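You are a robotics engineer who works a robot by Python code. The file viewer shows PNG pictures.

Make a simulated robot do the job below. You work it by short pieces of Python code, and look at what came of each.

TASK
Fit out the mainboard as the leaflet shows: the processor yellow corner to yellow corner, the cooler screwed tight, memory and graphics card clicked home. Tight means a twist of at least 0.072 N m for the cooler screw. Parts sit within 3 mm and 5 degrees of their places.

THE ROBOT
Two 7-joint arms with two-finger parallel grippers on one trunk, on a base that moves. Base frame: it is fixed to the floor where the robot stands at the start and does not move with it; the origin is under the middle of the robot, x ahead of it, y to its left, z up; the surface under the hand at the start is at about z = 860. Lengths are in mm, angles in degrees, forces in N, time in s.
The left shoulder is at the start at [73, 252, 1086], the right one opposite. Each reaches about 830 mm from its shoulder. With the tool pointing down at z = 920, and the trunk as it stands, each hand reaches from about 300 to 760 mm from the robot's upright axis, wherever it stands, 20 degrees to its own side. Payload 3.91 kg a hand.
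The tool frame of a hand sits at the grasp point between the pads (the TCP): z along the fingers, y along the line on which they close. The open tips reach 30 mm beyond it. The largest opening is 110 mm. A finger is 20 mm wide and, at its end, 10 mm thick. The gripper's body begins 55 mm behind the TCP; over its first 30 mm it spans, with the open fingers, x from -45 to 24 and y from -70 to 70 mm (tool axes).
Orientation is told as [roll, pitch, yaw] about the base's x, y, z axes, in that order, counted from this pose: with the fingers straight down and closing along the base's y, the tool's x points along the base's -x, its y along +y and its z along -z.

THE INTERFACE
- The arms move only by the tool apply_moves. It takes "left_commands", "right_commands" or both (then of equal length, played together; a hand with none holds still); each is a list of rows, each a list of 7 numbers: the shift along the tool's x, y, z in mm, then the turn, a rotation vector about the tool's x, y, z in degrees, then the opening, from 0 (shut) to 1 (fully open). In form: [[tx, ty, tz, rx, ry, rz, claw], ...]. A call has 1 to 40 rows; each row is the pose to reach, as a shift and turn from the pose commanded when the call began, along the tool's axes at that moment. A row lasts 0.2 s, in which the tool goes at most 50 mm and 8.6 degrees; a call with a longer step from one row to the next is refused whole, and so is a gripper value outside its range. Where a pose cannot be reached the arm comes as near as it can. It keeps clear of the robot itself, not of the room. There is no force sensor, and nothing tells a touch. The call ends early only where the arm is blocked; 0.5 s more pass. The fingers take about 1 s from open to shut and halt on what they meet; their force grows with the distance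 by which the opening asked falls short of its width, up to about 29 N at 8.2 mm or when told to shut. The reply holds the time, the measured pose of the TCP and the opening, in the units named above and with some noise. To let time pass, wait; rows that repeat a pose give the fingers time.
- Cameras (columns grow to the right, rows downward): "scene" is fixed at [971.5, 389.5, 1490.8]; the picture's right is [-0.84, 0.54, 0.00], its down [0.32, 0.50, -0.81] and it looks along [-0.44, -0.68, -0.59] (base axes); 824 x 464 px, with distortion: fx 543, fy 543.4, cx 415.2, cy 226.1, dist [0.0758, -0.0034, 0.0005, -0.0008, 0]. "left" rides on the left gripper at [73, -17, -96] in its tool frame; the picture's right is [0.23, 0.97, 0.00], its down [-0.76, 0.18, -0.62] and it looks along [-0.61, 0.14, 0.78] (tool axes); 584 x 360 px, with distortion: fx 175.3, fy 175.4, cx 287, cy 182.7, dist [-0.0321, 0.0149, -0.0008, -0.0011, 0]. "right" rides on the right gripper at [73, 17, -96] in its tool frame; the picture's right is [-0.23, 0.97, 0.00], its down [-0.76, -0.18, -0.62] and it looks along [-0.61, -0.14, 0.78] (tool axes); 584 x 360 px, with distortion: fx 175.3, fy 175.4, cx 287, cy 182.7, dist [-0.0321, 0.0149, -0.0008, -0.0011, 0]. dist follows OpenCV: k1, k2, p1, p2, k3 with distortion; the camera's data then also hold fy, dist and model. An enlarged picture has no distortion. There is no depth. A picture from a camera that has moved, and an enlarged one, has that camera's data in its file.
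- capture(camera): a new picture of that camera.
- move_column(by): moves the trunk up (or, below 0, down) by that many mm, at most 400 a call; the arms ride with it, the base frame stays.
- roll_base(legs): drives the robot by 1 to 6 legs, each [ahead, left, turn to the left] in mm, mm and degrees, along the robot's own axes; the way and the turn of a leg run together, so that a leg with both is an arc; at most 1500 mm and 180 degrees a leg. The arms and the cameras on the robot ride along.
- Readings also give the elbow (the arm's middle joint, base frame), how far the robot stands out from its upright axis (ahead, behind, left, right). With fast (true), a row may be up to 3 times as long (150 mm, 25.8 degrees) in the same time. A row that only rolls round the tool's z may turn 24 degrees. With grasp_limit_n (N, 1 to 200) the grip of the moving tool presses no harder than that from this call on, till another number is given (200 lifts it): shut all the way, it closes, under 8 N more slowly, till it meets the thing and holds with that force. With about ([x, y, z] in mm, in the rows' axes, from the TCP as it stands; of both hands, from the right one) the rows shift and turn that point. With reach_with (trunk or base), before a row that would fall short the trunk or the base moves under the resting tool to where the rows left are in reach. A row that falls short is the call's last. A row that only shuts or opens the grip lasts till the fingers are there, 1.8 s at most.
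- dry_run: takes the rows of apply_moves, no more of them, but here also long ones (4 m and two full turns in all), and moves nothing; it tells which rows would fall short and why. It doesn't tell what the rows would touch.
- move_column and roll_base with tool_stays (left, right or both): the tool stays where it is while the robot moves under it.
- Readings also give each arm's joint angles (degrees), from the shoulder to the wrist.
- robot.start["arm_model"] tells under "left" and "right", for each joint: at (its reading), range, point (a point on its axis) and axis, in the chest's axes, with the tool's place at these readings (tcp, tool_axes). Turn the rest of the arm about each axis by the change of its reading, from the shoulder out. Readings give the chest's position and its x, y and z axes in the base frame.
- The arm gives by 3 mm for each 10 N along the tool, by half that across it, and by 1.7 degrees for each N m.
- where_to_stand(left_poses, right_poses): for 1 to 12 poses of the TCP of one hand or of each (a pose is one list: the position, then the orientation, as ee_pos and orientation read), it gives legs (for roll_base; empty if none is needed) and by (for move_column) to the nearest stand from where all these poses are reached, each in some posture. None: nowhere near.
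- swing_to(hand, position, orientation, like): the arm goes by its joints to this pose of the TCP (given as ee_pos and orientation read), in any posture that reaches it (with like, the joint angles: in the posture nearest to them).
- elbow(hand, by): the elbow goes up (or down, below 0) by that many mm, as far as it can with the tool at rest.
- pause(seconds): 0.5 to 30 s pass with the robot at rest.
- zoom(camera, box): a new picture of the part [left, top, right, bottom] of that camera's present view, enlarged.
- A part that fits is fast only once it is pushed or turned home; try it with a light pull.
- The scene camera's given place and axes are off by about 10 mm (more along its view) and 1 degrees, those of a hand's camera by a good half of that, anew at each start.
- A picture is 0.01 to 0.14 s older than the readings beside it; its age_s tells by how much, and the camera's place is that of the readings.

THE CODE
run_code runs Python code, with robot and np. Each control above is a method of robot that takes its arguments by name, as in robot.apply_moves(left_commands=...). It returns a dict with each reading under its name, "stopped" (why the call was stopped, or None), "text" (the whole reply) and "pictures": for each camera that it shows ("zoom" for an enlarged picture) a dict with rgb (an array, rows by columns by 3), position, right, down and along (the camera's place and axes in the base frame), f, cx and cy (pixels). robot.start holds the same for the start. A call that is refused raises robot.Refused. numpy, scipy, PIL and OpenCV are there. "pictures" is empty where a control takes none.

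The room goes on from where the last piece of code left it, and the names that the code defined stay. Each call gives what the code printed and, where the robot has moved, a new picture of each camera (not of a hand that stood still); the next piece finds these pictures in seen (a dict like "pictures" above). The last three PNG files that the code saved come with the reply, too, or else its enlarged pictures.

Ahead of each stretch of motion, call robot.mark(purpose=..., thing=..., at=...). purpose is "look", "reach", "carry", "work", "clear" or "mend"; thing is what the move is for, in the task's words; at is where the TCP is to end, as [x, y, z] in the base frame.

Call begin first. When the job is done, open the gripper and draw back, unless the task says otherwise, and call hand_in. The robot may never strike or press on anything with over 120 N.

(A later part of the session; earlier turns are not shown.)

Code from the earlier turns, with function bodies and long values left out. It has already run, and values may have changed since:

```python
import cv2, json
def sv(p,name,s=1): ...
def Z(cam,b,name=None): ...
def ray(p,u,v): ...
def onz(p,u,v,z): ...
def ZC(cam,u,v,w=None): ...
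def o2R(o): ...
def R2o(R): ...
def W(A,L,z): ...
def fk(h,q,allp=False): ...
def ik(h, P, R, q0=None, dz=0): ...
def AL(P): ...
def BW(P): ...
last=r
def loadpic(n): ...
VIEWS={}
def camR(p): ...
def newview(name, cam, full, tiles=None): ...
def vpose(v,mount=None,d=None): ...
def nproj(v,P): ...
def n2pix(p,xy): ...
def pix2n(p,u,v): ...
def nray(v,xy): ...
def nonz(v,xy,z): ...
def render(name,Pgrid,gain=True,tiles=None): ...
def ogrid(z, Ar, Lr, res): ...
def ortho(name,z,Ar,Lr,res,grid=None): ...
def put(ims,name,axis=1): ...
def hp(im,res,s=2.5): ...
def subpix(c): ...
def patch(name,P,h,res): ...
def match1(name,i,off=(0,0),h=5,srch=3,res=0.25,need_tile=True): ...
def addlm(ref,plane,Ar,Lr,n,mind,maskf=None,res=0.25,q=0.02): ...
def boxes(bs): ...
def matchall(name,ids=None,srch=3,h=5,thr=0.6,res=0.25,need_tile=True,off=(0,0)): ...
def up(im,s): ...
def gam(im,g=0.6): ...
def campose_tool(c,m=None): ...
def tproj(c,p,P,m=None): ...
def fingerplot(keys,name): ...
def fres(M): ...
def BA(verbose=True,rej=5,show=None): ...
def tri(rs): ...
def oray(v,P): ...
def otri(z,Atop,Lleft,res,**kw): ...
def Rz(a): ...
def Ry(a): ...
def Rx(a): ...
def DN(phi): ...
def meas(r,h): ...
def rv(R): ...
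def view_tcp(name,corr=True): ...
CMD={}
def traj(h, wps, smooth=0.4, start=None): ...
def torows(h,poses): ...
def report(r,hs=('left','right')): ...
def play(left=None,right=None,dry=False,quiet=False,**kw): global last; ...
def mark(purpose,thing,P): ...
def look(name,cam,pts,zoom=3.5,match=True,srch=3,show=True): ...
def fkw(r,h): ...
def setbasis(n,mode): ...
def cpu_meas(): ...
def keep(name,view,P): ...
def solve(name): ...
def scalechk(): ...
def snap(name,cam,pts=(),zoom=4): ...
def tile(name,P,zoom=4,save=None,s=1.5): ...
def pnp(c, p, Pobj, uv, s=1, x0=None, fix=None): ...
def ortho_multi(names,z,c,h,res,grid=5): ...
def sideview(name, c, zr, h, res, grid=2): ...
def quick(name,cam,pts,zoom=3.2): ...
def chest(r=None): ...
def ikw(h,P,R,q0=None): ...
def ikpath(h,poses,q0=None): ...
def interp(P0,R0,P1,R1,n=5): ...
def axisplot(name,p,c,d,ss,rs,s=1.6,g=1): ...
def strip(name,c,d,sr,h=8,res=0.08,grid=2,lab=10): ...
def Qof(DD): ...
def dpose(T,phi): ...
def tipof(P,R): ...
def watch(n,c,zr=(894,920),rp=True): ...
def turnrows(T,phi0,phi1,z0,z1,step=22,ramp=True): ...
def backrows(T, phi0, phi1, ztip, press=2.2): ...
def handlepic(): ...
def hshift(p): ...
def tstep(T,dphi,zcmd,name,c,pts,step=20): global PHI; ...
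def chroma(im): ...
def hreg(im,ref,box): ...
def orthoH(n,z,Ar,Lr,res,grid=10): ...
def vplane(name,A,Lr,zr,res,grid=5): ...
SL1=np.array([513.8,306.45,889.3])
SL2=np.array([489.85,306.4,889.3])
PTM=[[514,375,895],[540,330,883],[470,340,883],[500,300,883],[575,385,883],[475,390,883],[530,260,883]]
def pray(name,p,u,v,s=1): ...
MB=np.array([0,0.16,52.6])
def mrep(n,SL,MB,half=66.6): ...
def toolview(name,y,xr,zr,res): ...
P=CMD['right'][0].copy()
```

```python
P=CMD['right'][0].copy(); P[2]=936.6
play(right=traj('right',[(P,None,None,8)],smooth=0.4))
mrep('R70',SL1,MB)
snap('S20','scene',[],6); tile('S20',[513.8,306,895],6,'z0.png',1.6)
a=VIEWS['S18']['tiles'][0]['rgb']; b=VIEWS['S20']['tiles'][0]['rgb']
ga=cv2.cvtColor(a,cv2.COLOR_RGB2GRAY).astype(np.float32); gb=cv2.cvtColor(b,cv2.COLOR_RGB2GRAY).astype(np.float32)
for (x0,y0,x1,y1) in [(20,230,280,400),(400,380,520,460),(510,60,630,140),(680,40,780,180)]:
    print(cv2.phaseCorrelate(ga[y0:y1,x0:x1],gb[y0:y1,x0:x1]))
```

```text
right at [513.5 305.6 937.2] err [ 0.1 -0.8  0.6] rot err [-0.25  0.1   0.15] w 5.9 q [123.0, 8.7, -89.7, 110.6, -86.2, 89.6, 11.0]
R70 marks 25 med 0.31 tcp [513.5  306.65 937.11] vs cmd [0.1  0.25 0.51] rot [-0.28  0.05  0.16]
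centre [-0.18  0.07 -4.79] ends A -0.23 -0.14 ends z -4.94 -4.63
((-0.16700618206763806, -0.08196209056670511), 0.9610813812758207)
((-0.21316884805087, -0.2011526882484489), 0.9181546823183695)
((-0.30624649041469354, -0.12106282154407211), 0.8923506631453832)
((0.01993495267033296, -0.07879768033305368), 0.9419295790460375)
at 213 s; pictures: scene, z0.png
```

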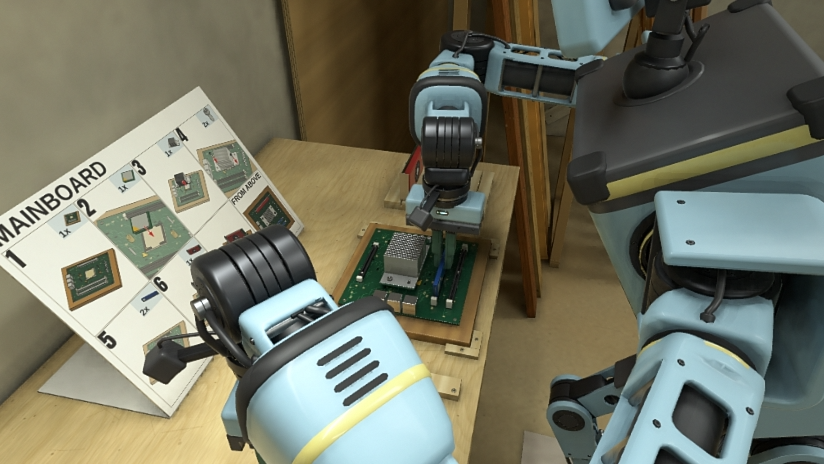

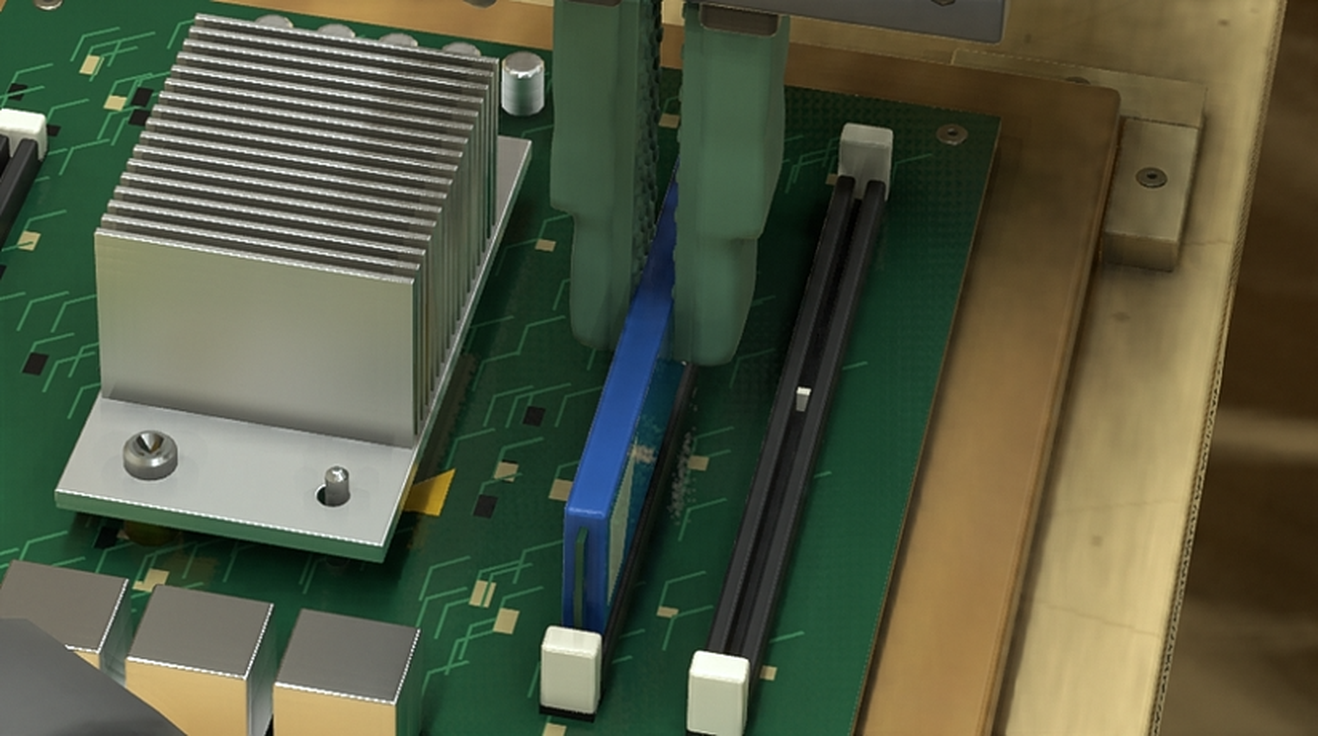

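```python
for n in ['R55','R56','R57','R58','R59','R60']:
    if n in VIEWS: print(n, view_tcp(n)[0].round(1), len(VIEWS[n]['tiles']))
tile('S20',[590,30,900],6,'z0.png',1.6)
sv(VIEWS['R57']['full'],'z1.png',2)
sv(VIEWS['R58']['full'],'z2.png',2)
```

```text
R55 [ 589.6  351.8 1083.2] 7
R56 [ 589.2  351.3 1098. ] 7
R57 [500.   29.  954.5] 7
R58 [500.   26.4 922.9] 7
R59 [514.6 306.  955.5] 8
R60 [513.2 307.1 951.4] 8
at 213 s; pictures: z0.png, z1.png, z2.png
```

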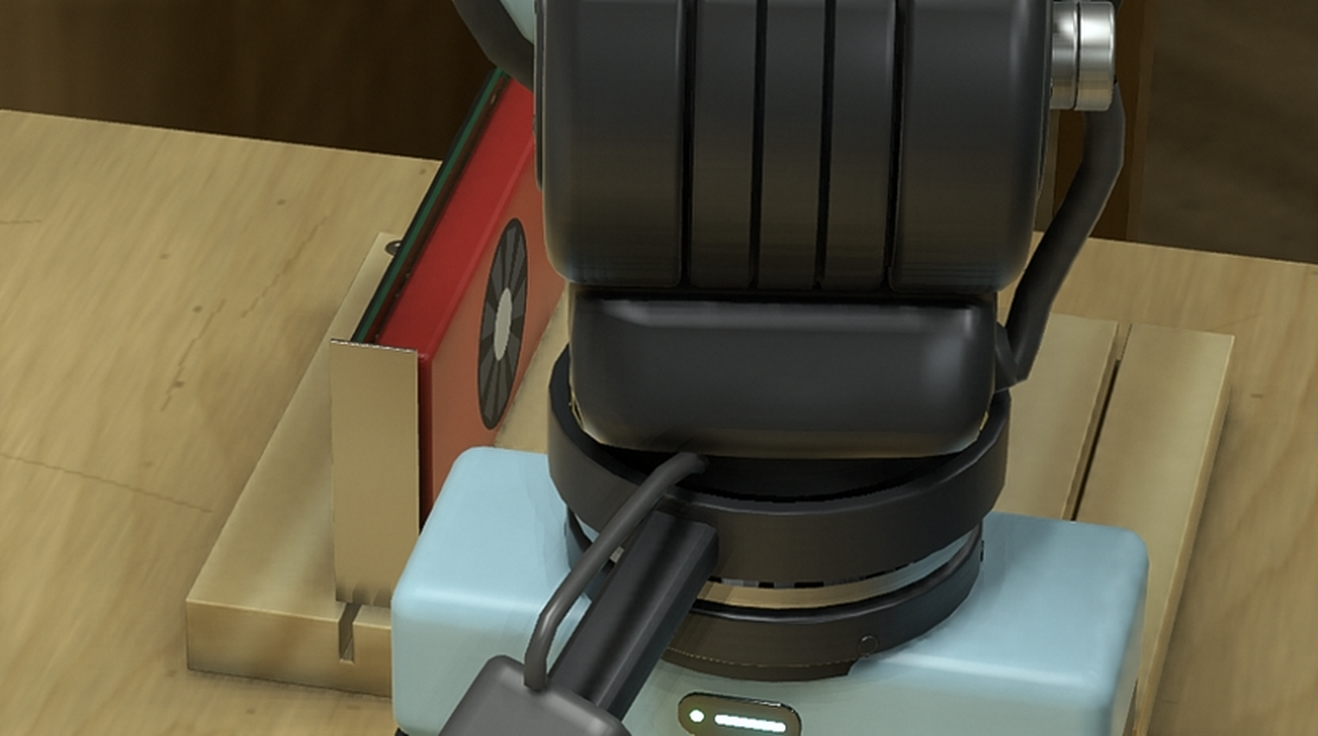

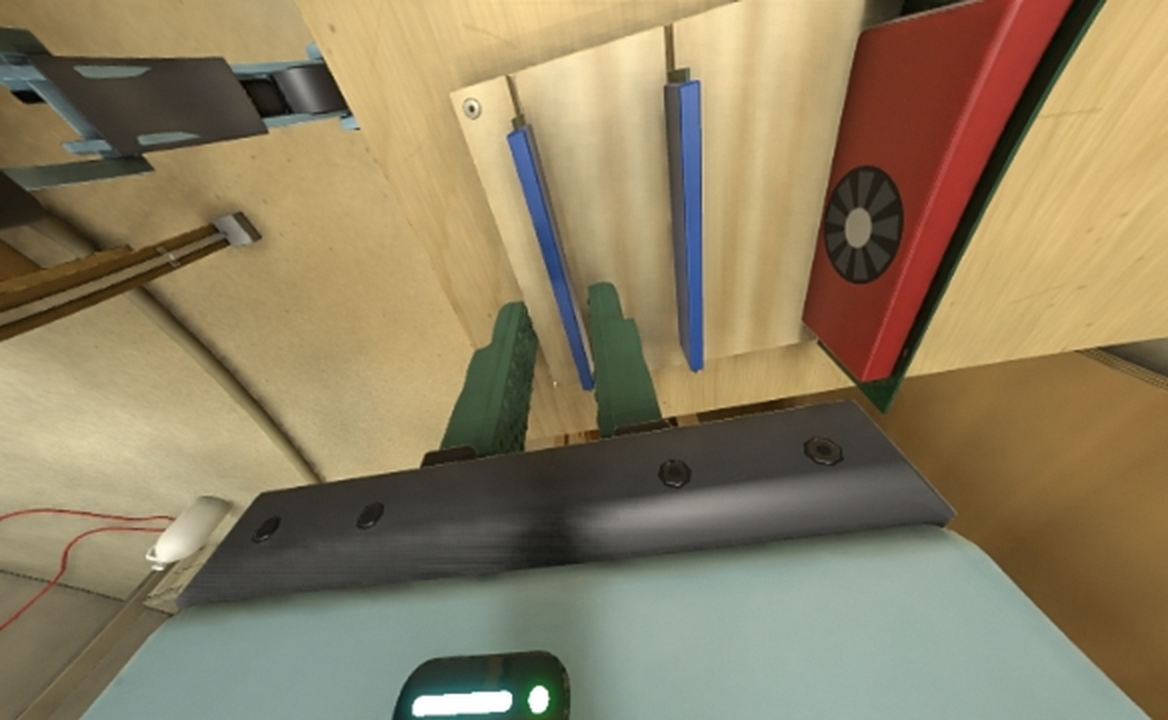

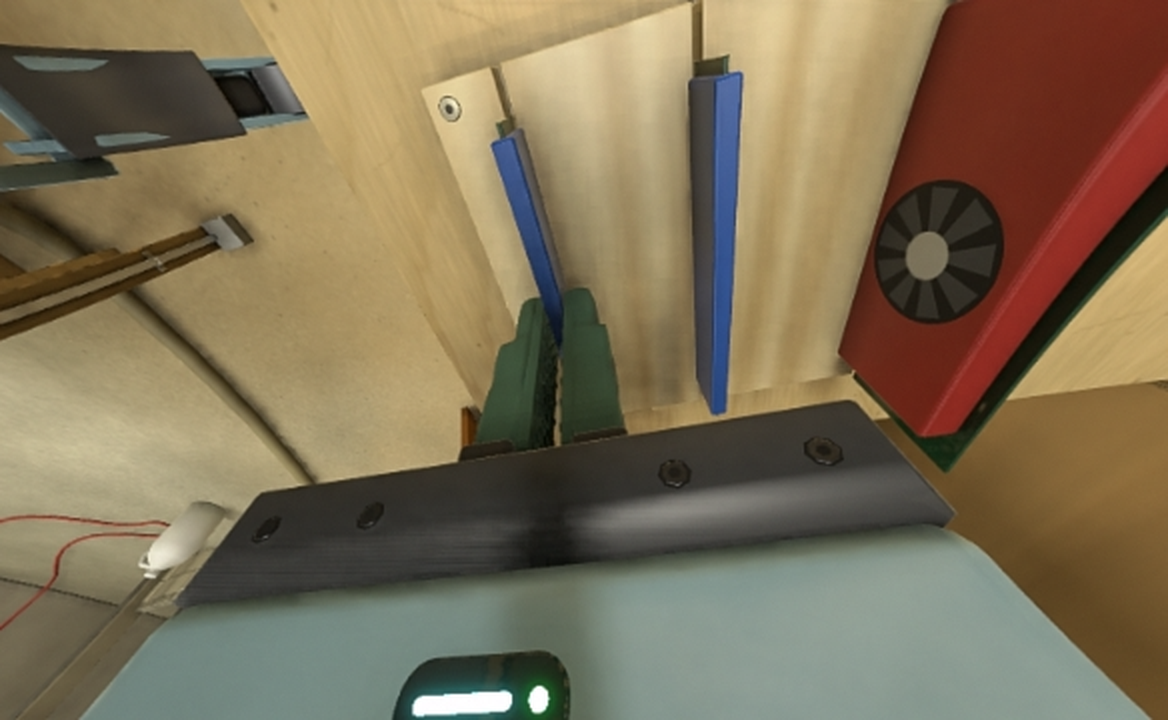

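```python
for n in ['S0','S12','R1','L9']:
    v=VIEWS[n]; print(n,len(v['tiles']),[ (n2pix(p,nproj(v,np.array([630,30,930.]))[0])).round(0) for p in v['tiles']])
```

```text
S0 18 [array([1037.,   71.]), array([1258.,   32.]), array([939., 230.]), array([1615.,  230.]), array([1381., -113.]), array([1202., -354.]), array([ 411., -194.]), array([ 555., -725.]), array([283., 130.]), array([ 1255., -1860.]), array([1407.,  -84.]), array([2795.,  710.]), array([1043., -329.]), array([ 477., -568.]), array([ 504., -678.]), array([-16.,   7.]), array([1407.,  -84.]), array([ 411., -194.])]
S12 6 [array([-147.,   13.]), array([113.,  47.]), array([-103., -136.]), array([ 169., -100.]), array([444.,  49.]), array([381., 253.])]
R1 14 [array([505., 496.]), array([251., 570.]), array([-112.,  673.]), array([-465.,  700.]), array([429., 316.]), array([203., 372.]), array([-111.,  448.]), array([-410.,  523.]), array([368., 174.]), array([165., 219.]), array([-113.,  280.]), array([-366.,  335.]), array([ 77., -40.]), array([-775.,  517.])]
L9 7 [array([277., 711.]), array([144., 669.]), array([430., 727.]), array([ 450., 1001.]), array([ 50., 905.]), array([313., 573.]), array([ 267., 1092.])]
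at 213 s; pictures: none, as the robot has not moved
```

```python
sv(VIEWS['S12']['tiles'][5],'z0.png',1.6)
f57=VIEWS['R57']['full']; f58=VIEWS['R58']['full']
print('pcb far top',tri([pray('R57',f57,886,412,2),pray('R58',f58,947,472,2)]))
print('shroud far top',tri([pray('R57',f57,862,381,2),pray('R58',f58,921,435,2)]))
print('fan',tri([pray('R57',f57,858,228,2),pray('R58',f58,927,255,2)]))
put([vplane('R1',629,(-80,140),(860,980),0.2,10)],'z1.png')
put([vplane('R57',629,(-80,140),(860,980),0.2,10)],'z2.png')
```

```text
pcb far top (array([630.03992356, -41.35614422, 943.09590172]), np.float64(0.3662248823973499))
shroud far top (array([620.08548034, -25.58252029, 936.83116704]), np.float64(0.037749541069925924))
fan (array([615.96471149,  34.33162047, 915.56284722]), np.float64(0.21546308429981775))
at 213 s; pictures: z0.png, z1.png, z2.png
```

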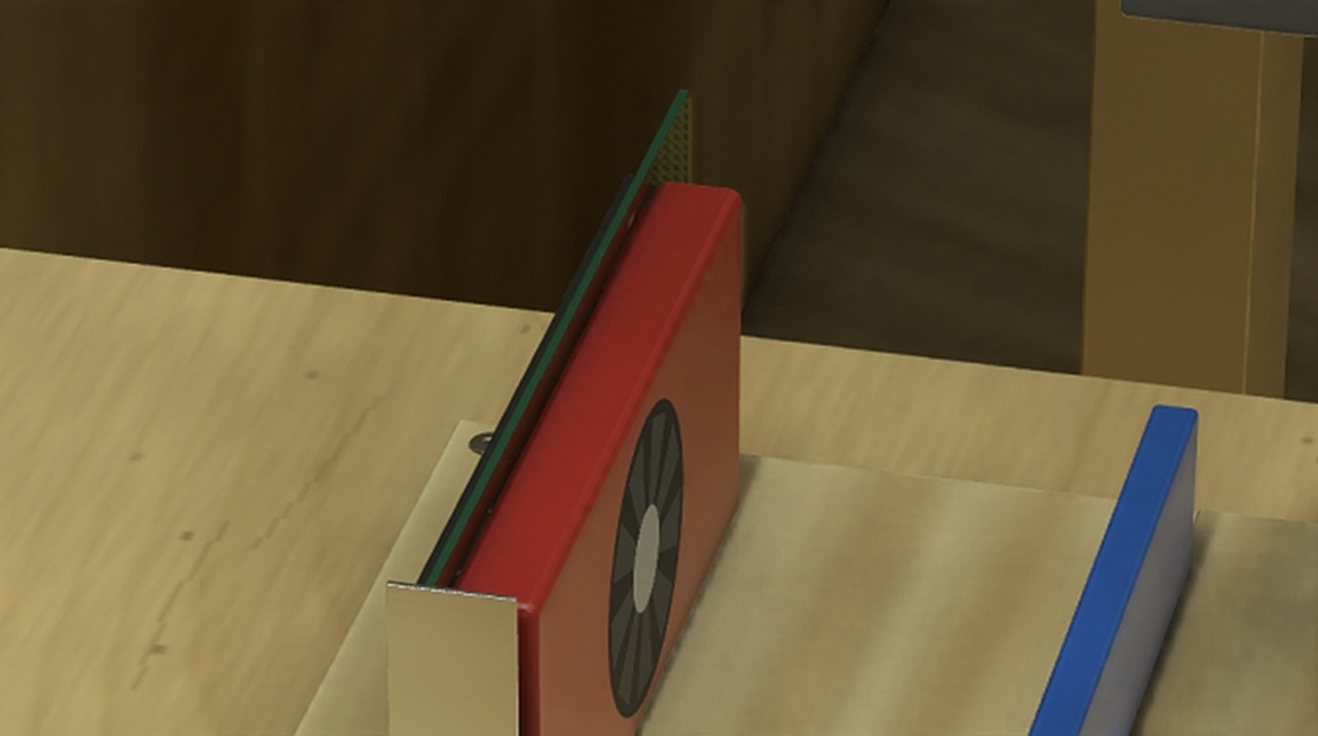

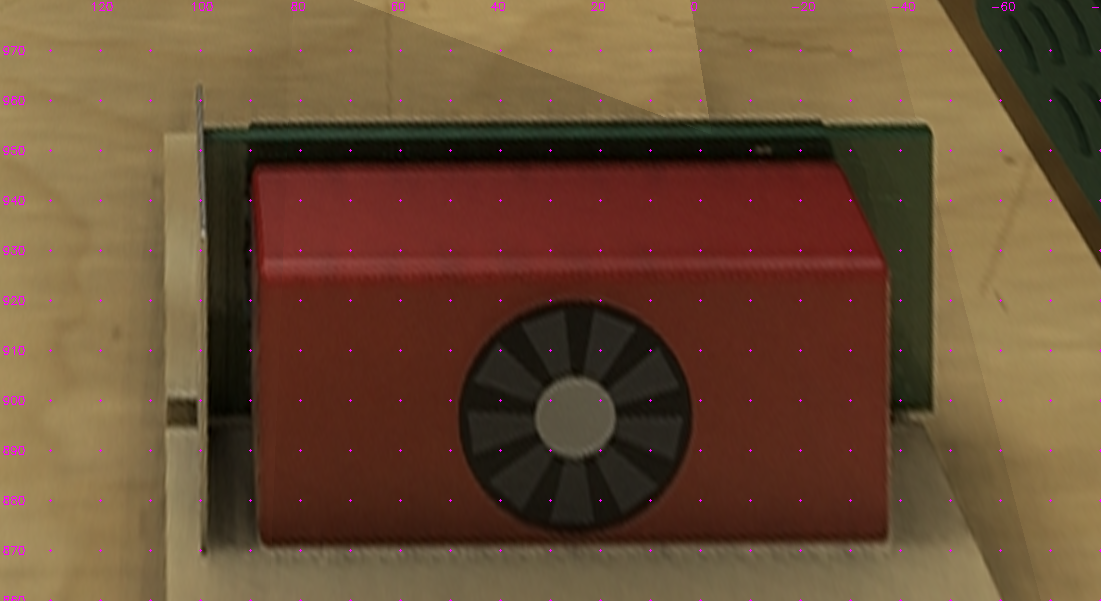

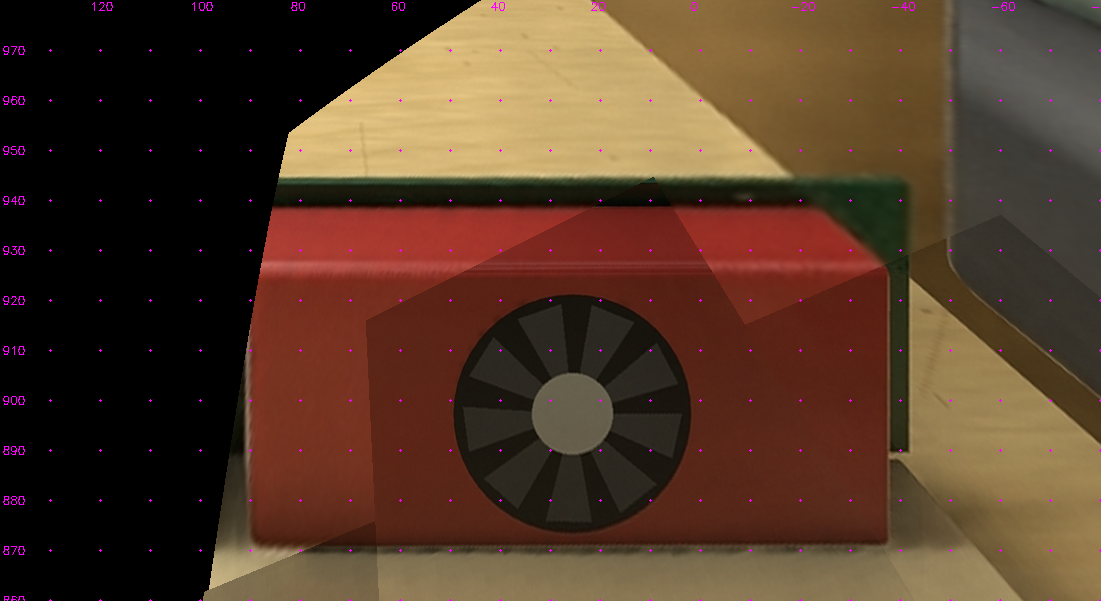

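```python
P0=CMD['right'][0].copy(); H2=np.array([559.6,26.8,950.])
t1=traj('right',[(P0+[0,0,0.4],None,16,50,40,0.3),([P0[0],P0[1],975],None,None,110)],smooth=0.3)
wp=[([516,280,992],DN(-105),None,150,65),([538,160,995],DN(-180),None,150,65),([557,45,990],DN(-257),None,150,65),([559.6,26.8,975],DN(-270),None,110,65),(H2,None,None,80)]
tall=traj('right',[(P0+[0,0,0.4],None,16,50,40,0.45),([P0[0],P0[1],975],None,None,110)]+wp,smooth=0.4)
print(len(tall))
r=play(right=tall,dry=True)
```

```text
22
22 rows: every row is in reach
at 213 s; pictures: scene
```

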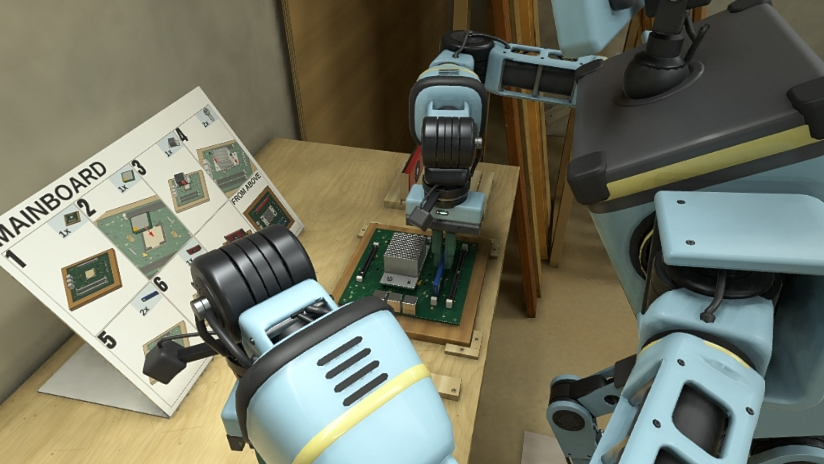

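```python
mark('clear','memory',[P0[0],P0[1],975])
play(right=[(P0,CMD['right'][1],16)])
assert last['right_width']>12 if 'right_width' in last else True
print({k:v for k,v in last.items() if 'open' in k or 'grip' in k or 'width' in k})
```

```text
right at [512.8 306.8 937.2] err [-0.6  0.4  0.6] rot err [-0.25  0.1   0.15] w 15.9 q [122.9, 8.7, -89.7, 110.7, -86.3, 89.5, 11.0]
{'left_gripper_width': 59.4, 'right_gripper_width': 15.9}
at 214 s; pictures: scene, right
```

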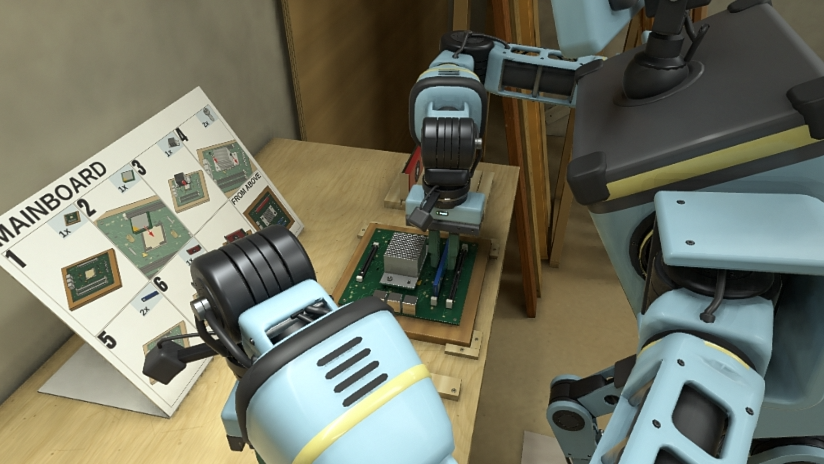

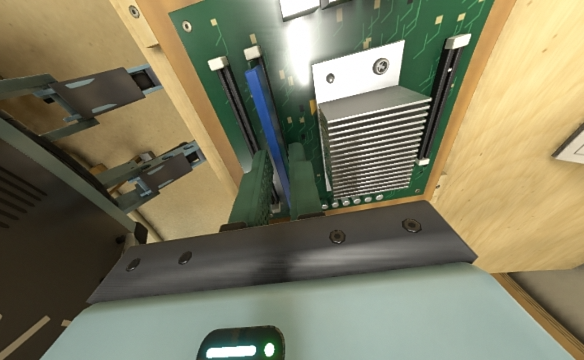

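```python
quick('R71','right',PTM,3.5)
for P in ([643,350,890],[643,310,890],[643,265,890]): tile('R71',P,6)
mark('reach','memory',[559.6,26.8,921.5])
ok=False
for om in (65,40):
    wp=[([516,280,992],DN(-105),None,150,om),([538,160,995],DN(-180),None,150,om),([557,45,990],DN(-257),None,150,om),([559.6,26.8,975],DN(-270),None,110,om),(H2,None,None,80)]
    t=traj('right',[([P0[0],P0[1],975],None,None,110)]+wp,smooth=0.4)
    try:
        play(right=t); ok=True; break
    except robot.Refused as e: print('refused',e)
snap('R72','right',[[560,-35,900],[560,20,900],[560,80,900],[635,-30,930],[635,30,930],[640,90,930],[500,-30,877]],4)
sv(VIEWS['R72']['full'],'z0.png',2)
snap('S21','scene',[[513,306,895],[600,30,900]],6); sv(VIEWS['S21']['tiles'][0],'z1.png',1.6)
```

```text
R71 marks 19 med 0.35 tcp [513.65 306.69 936.11] vs cmd [ 0.25  0.29 -0.49] rot [-0.22 -0.    0.17]
refused row 4 steps farther than a row can; nothing moved
right at [560.1  25.5 950. ] err [ 0.5 -1.3 -0. ] rot err [-0.  -0.2 -0.1] w 15.9 q [134.0, 57.4, -99.7, 125.0, -82.4, 87.6, 156.2]
at 220 s; pictures: scene, right, z0.png, z1.png
```

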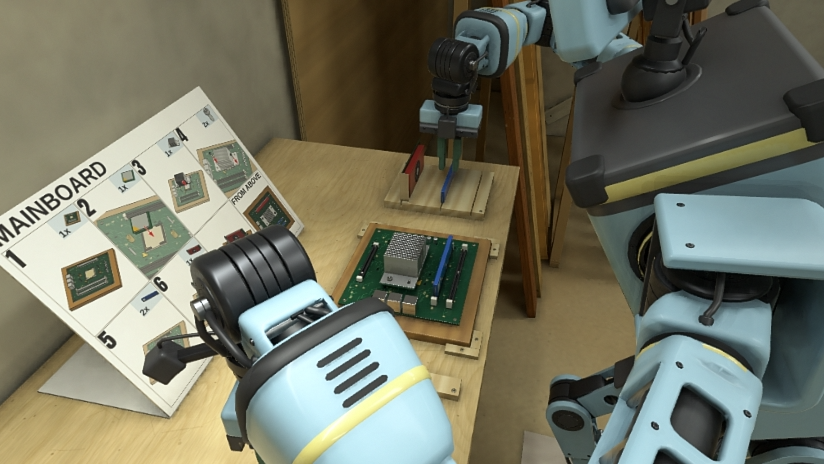

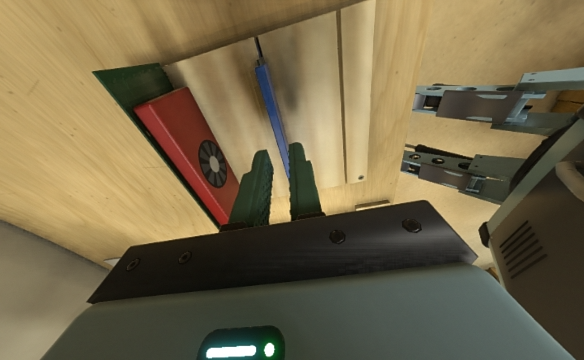

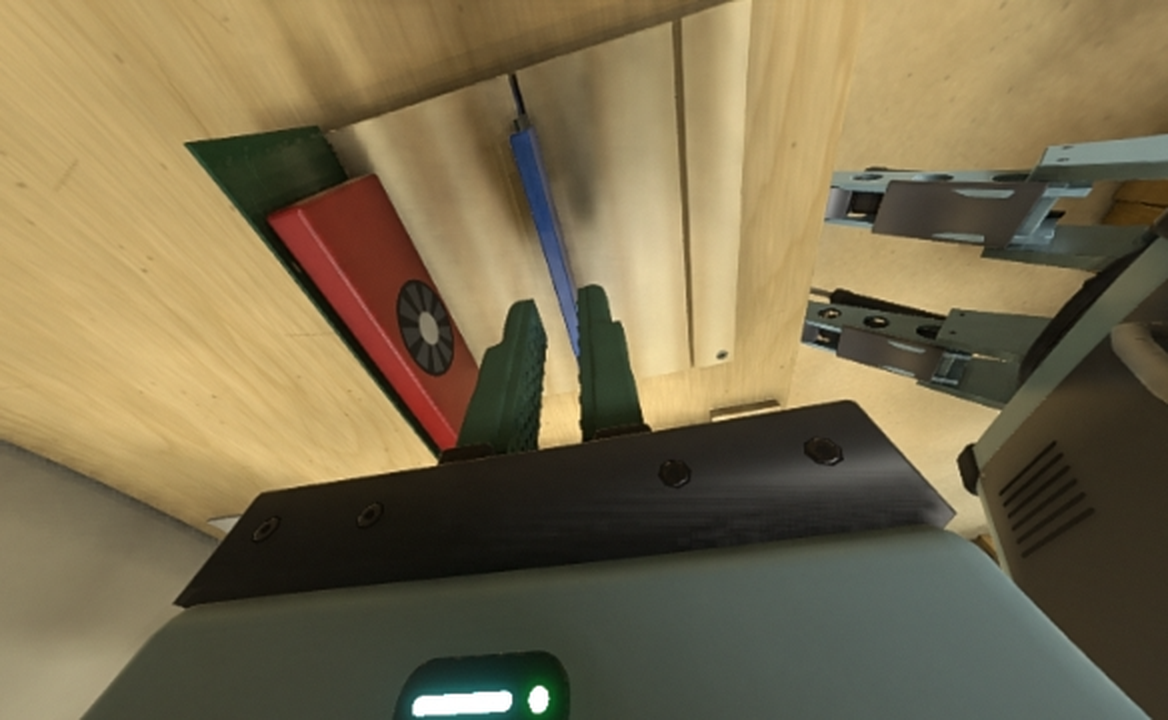

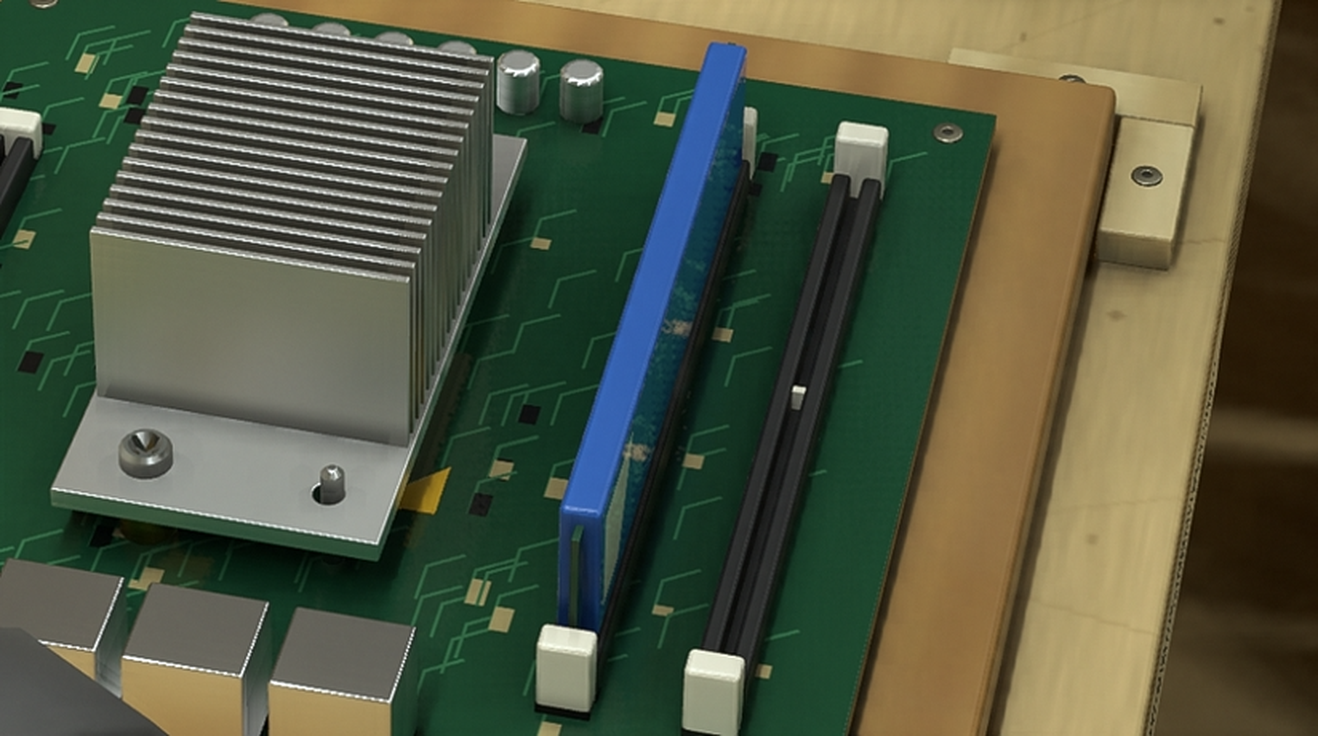

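```python
tile('R72',[560,-38,900],6); tile('R72',[560,85,900],6)
print(view_tcp('R72'))
ims=[ortho(n,903.5,(548,572),(-50,105),0.125,5) for n in ('R72','R57','R58','S21')]
put(ims,'z0.png',0)
sv(VIEWS['S21']['tiles'][1],'z1.png',1.6)
```

```text
(array([560.06771159,  25.49996935, 950.        ]), array([[-1.74532837e-03, -9.99992385e-01,  3.49064610e-03],
       [-9.99998477e-01,  1.74531773e-03, -6.09233293e-06],
       [-1.36930501e-16, -3.49065142e-03, -9.99993908e-01]]))
at 220 s; pictures: z0.png, z1.png
```

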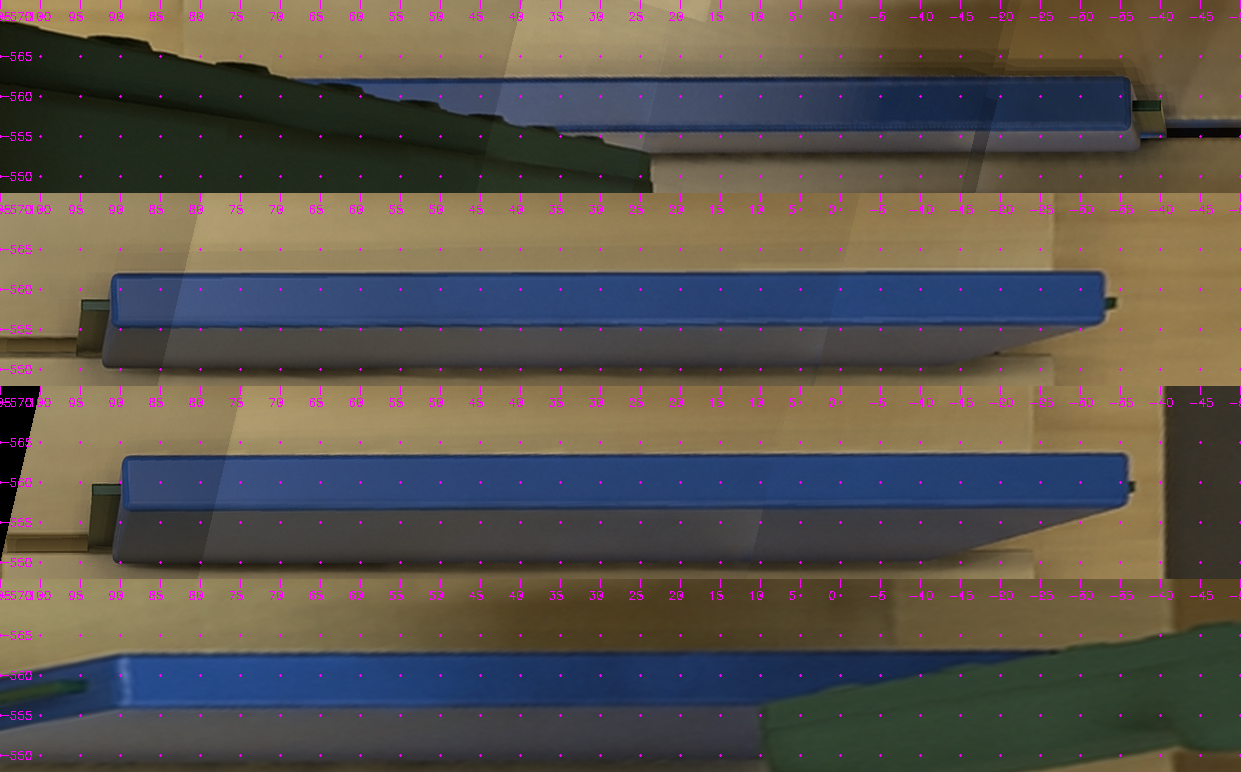

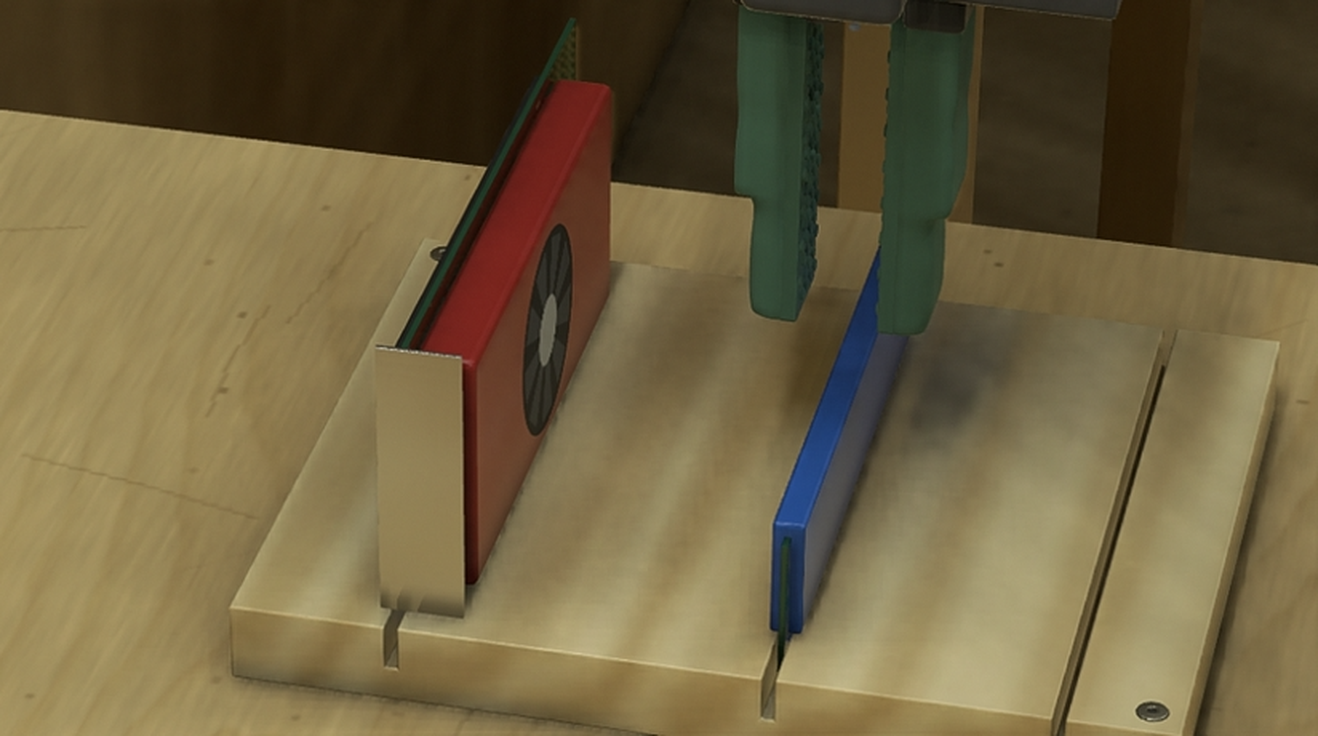

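```python
G2=np.array([559.3,26.9,921.5])
t=traj('right',[(G2,None,None,45)],smooth=0.4)
play(right=t+[(G2,DN(-270),0)])
snap('R73','right',[[560,-35,900],[560,0,900],[635,-30,930],[635,30,930],[640,90,930],[500,-30,877]],4); tile('R73',[560,-38,900],6,'z0.png',1.6)
P,R=view_tcp('R73'); print(P)
put([toolview('R73',(-8,8),(0,75),z,0.08) for z in (19.0,)],'z1.png',0)
put([toolview(n,(-8,8),(45,75),19.2,0.05) for n in ('R73','R58','R59','R66')],'z2.png',0)
```

```text
right at [559.1  26.5 920.2] err [-0.2 -0.4 -1.3] rot err [-0.  -0.2 -0.1] w 6.1 q [130.6, 57.4, -101.1, 125.7, -86.4, 85.1, 156.9]
[559.12283294  26.5378539  920.2       ]
at 222 s; pictures: scene, right, z0.png, z1.png, z2.png
```

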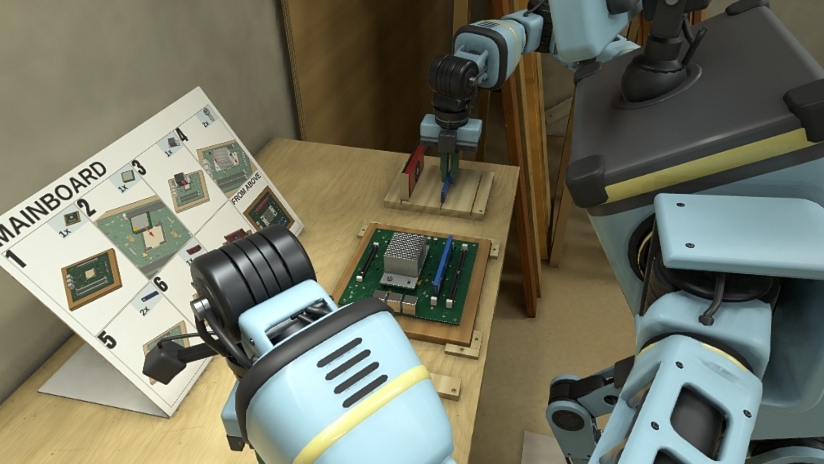

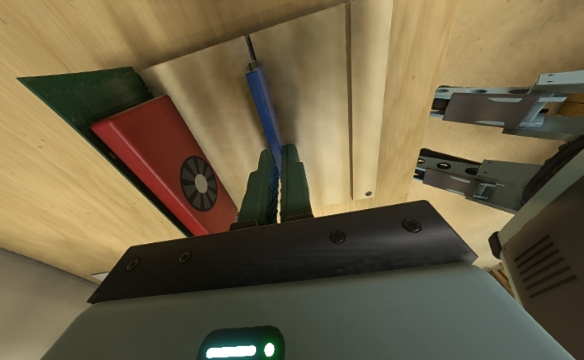

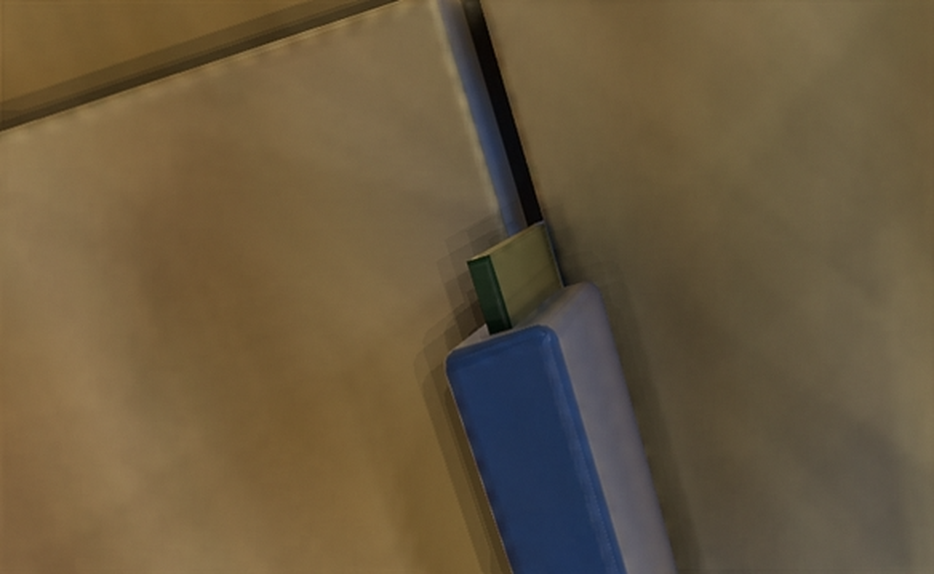

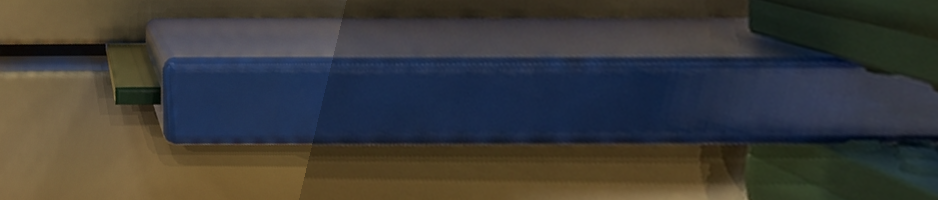

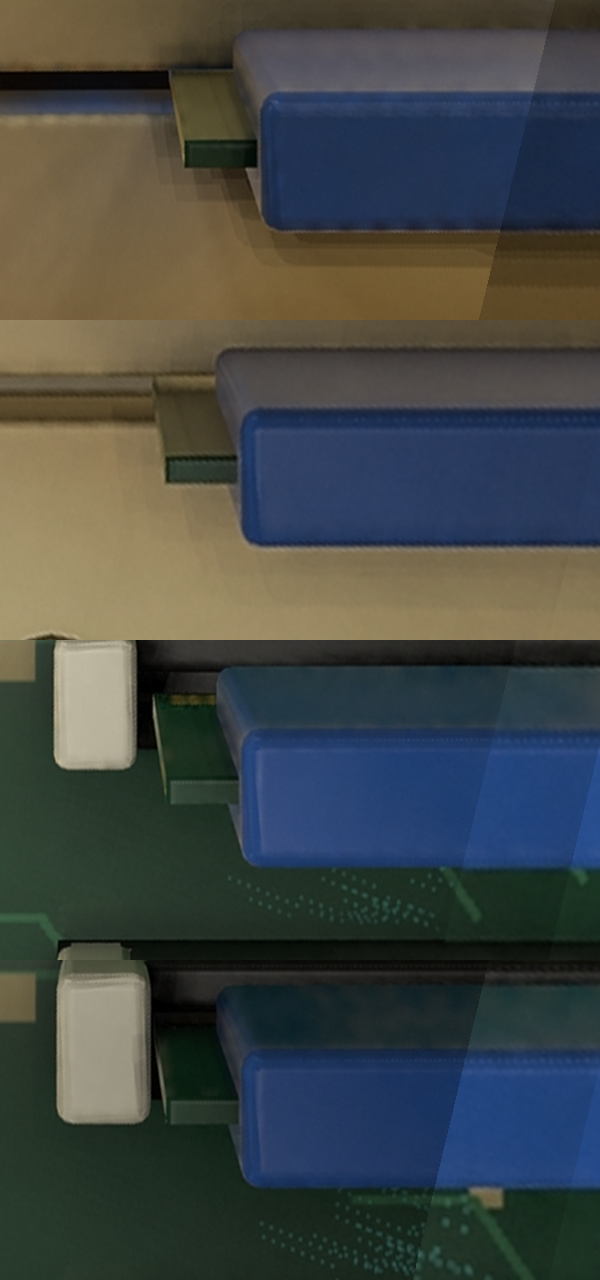

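```python
HS=np.array([489.6,307.2,953.])
mark('carry','memory',[489.6,307.2,936.5])
wp=[(G2+[0,0,12],None,None,45),([552,30,990],None,None,140),([540,50,1012],DN(-258),None,140,40),([515,165,1015],DN(-180),None,150,40),([492,290,1000],DN(-102),None,150,40),([489.6,307.2,980],DN(-90),None,110,40),(HS,None,None,70)]
t=traj('right',wp,smooth=0.4)
r=play(right=t,dry=True)
if 'every row' in r['text']:
    play(right=t)
    PTM2=[[490,375,895],[540,330,883],[470,340,883],[500,300,883],[575,385,883],[475,390,883],[530,260,883],[520,390,890]]
    quick('R74','right',PTM2,3.5); tile('R74',[490,372,900],6,'z0.png',1.6)
    put([toolview(n,(-8,8),(45,75),19.2,0.05) for n in ('R74','R73','R59')],'z2.png',0)
    snap('S22','scene',[[500,306,905]],6); sv(VIEWS['S22']['tiles'][0],'z1.png',1.6)
```

```text
30 rows: every row is in reach
right at [489.7 306.8 952.7] err [ 0.1 -0.4 -0.3] rot err [-0.1  0.  -0.3] w 6.1 q [123.5, 8.0, -87.0, 114.2, -84.7, 91.6, 15.9]
R74 marks 29 med 0.31 tcp [489.64 307.67 952.07] vs cmd [ 0.04  0.47 -0.93] rot [-0.04  0.08 -0.12]
at 228 s; pictures: scene, right, z0.png, z2.png, z1.png
```

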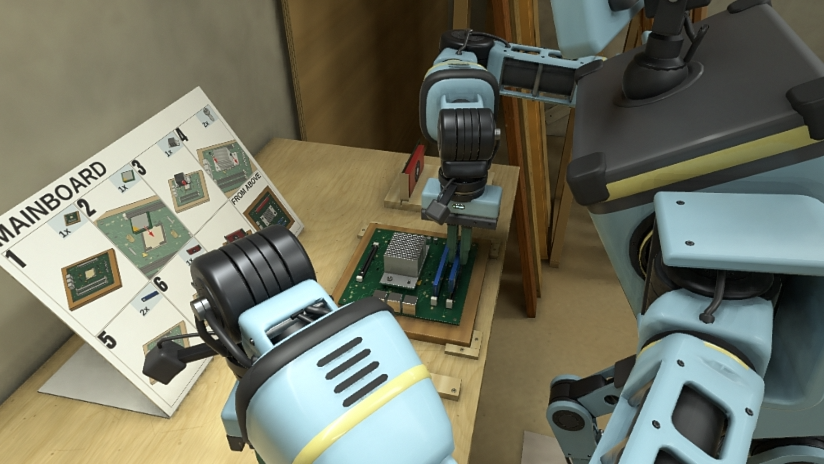

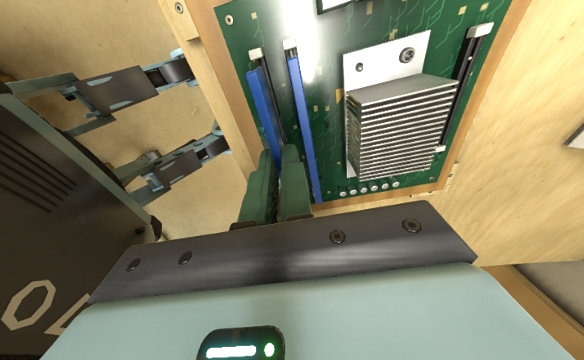

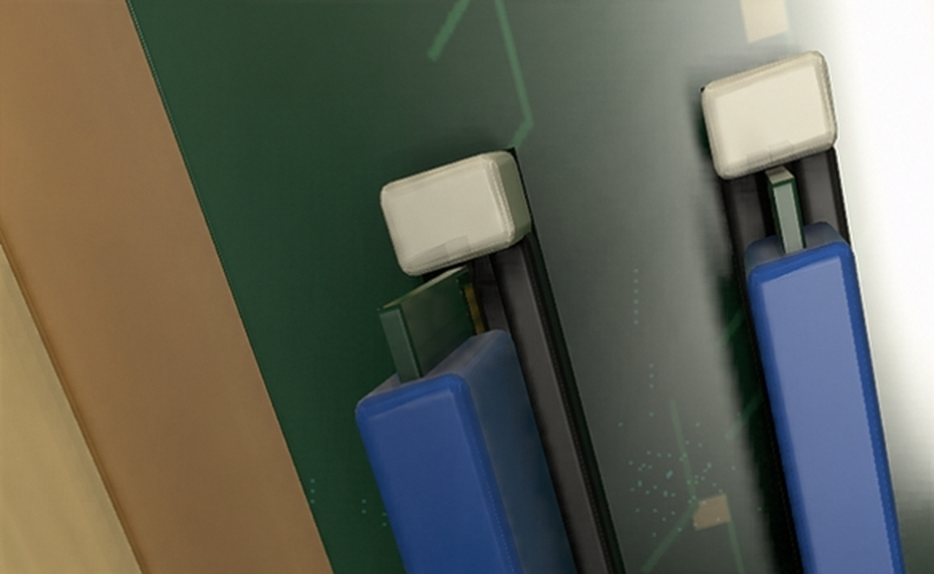

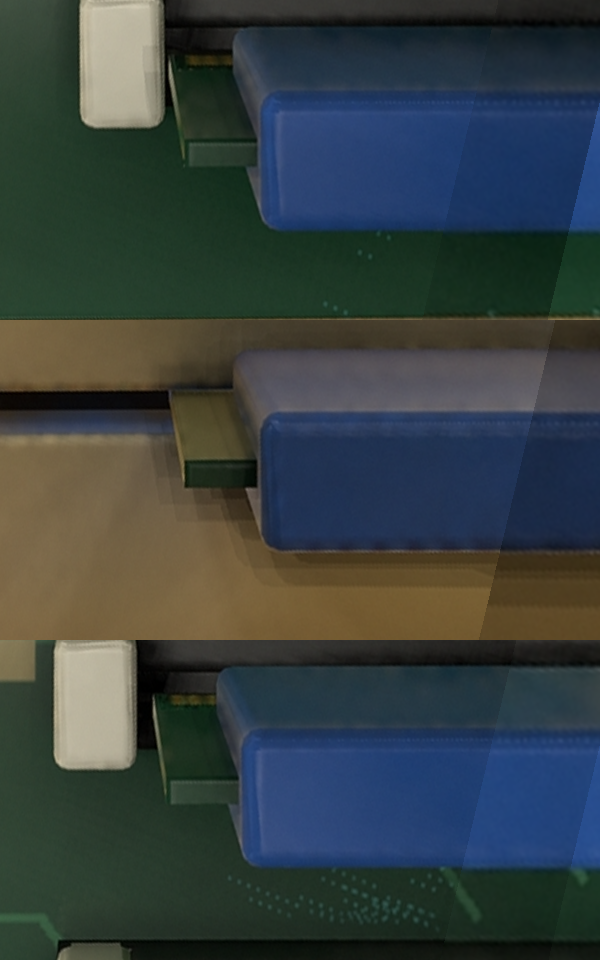

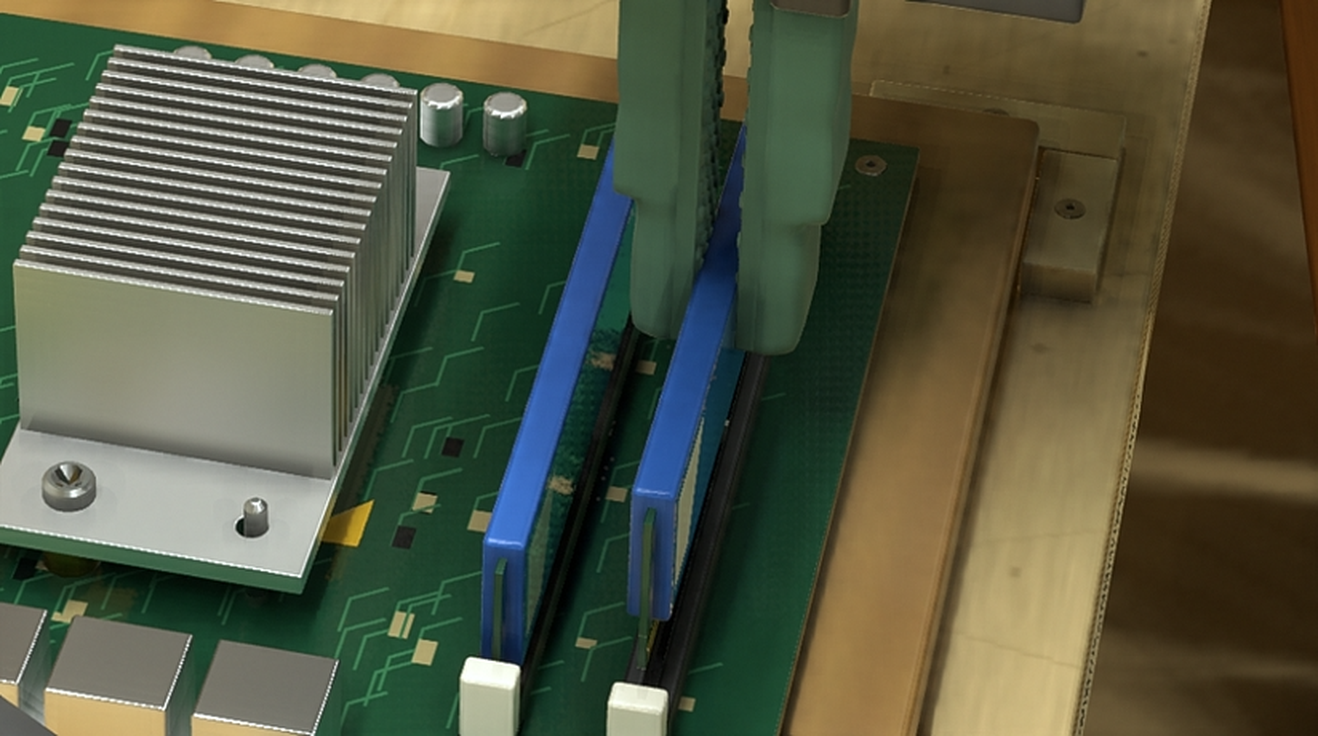

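```python
MB2=np.array([-0.78,0.16,51.3])
def mrep2(n,SL=SL2,MB=MB2,half=66.6):
    P,R=quick(n,'right',PTM2,3.5); c=P+R@MB; e1=P+R@(MB+[half,0,0]); e2=P+R@(MB-[half,0,0])
    print('centre',(c-SL).round(2),'ends A',(e1[0]-SL[0]+0.2).round(2),(e2[0]-SL[0]-0.2).round(2),'ends z',(e1[2]-SL[2]).round(2),(e2[2]-SL[2]).round(2)); return c-SL
P1=np.array([489.55,306.85,950.5]); P2=P1.copy(); P2[2]=942.5
play(right=traj('right',[(P1,DN(-89.8),None,10),(P2,None,None,12)],smooth=0.4))
mrep2('R75'); tile('R75',[490,372,900],6,'z0.png',1.6)
snap('S23','scene',[[500,306,905]],6); sv(VIEWS['S23']['tiles'][0],'z1.png',1.6)
```

```text
right at [489.5 306.5 945.3] err [-0.1 -0.4  2.8] rot err [-0.2 -0.   0.1] w 6.1 q [122.8, 7.9, -87.7, 114.3, -85.7, 91.2, 15.5]
R75 marks 27 med 0.32 tcp [489.33 307.54 944.78] vs cmd [-0.22  0.69  2.28] rot [-0.1  -0.05  0.13]
centre [-0.31  0.27  4.18] ends A -0.49 -0.12 ends z 4.07 4.3
at 229 s; pictures: scene, right, z0.png, z1.png
```

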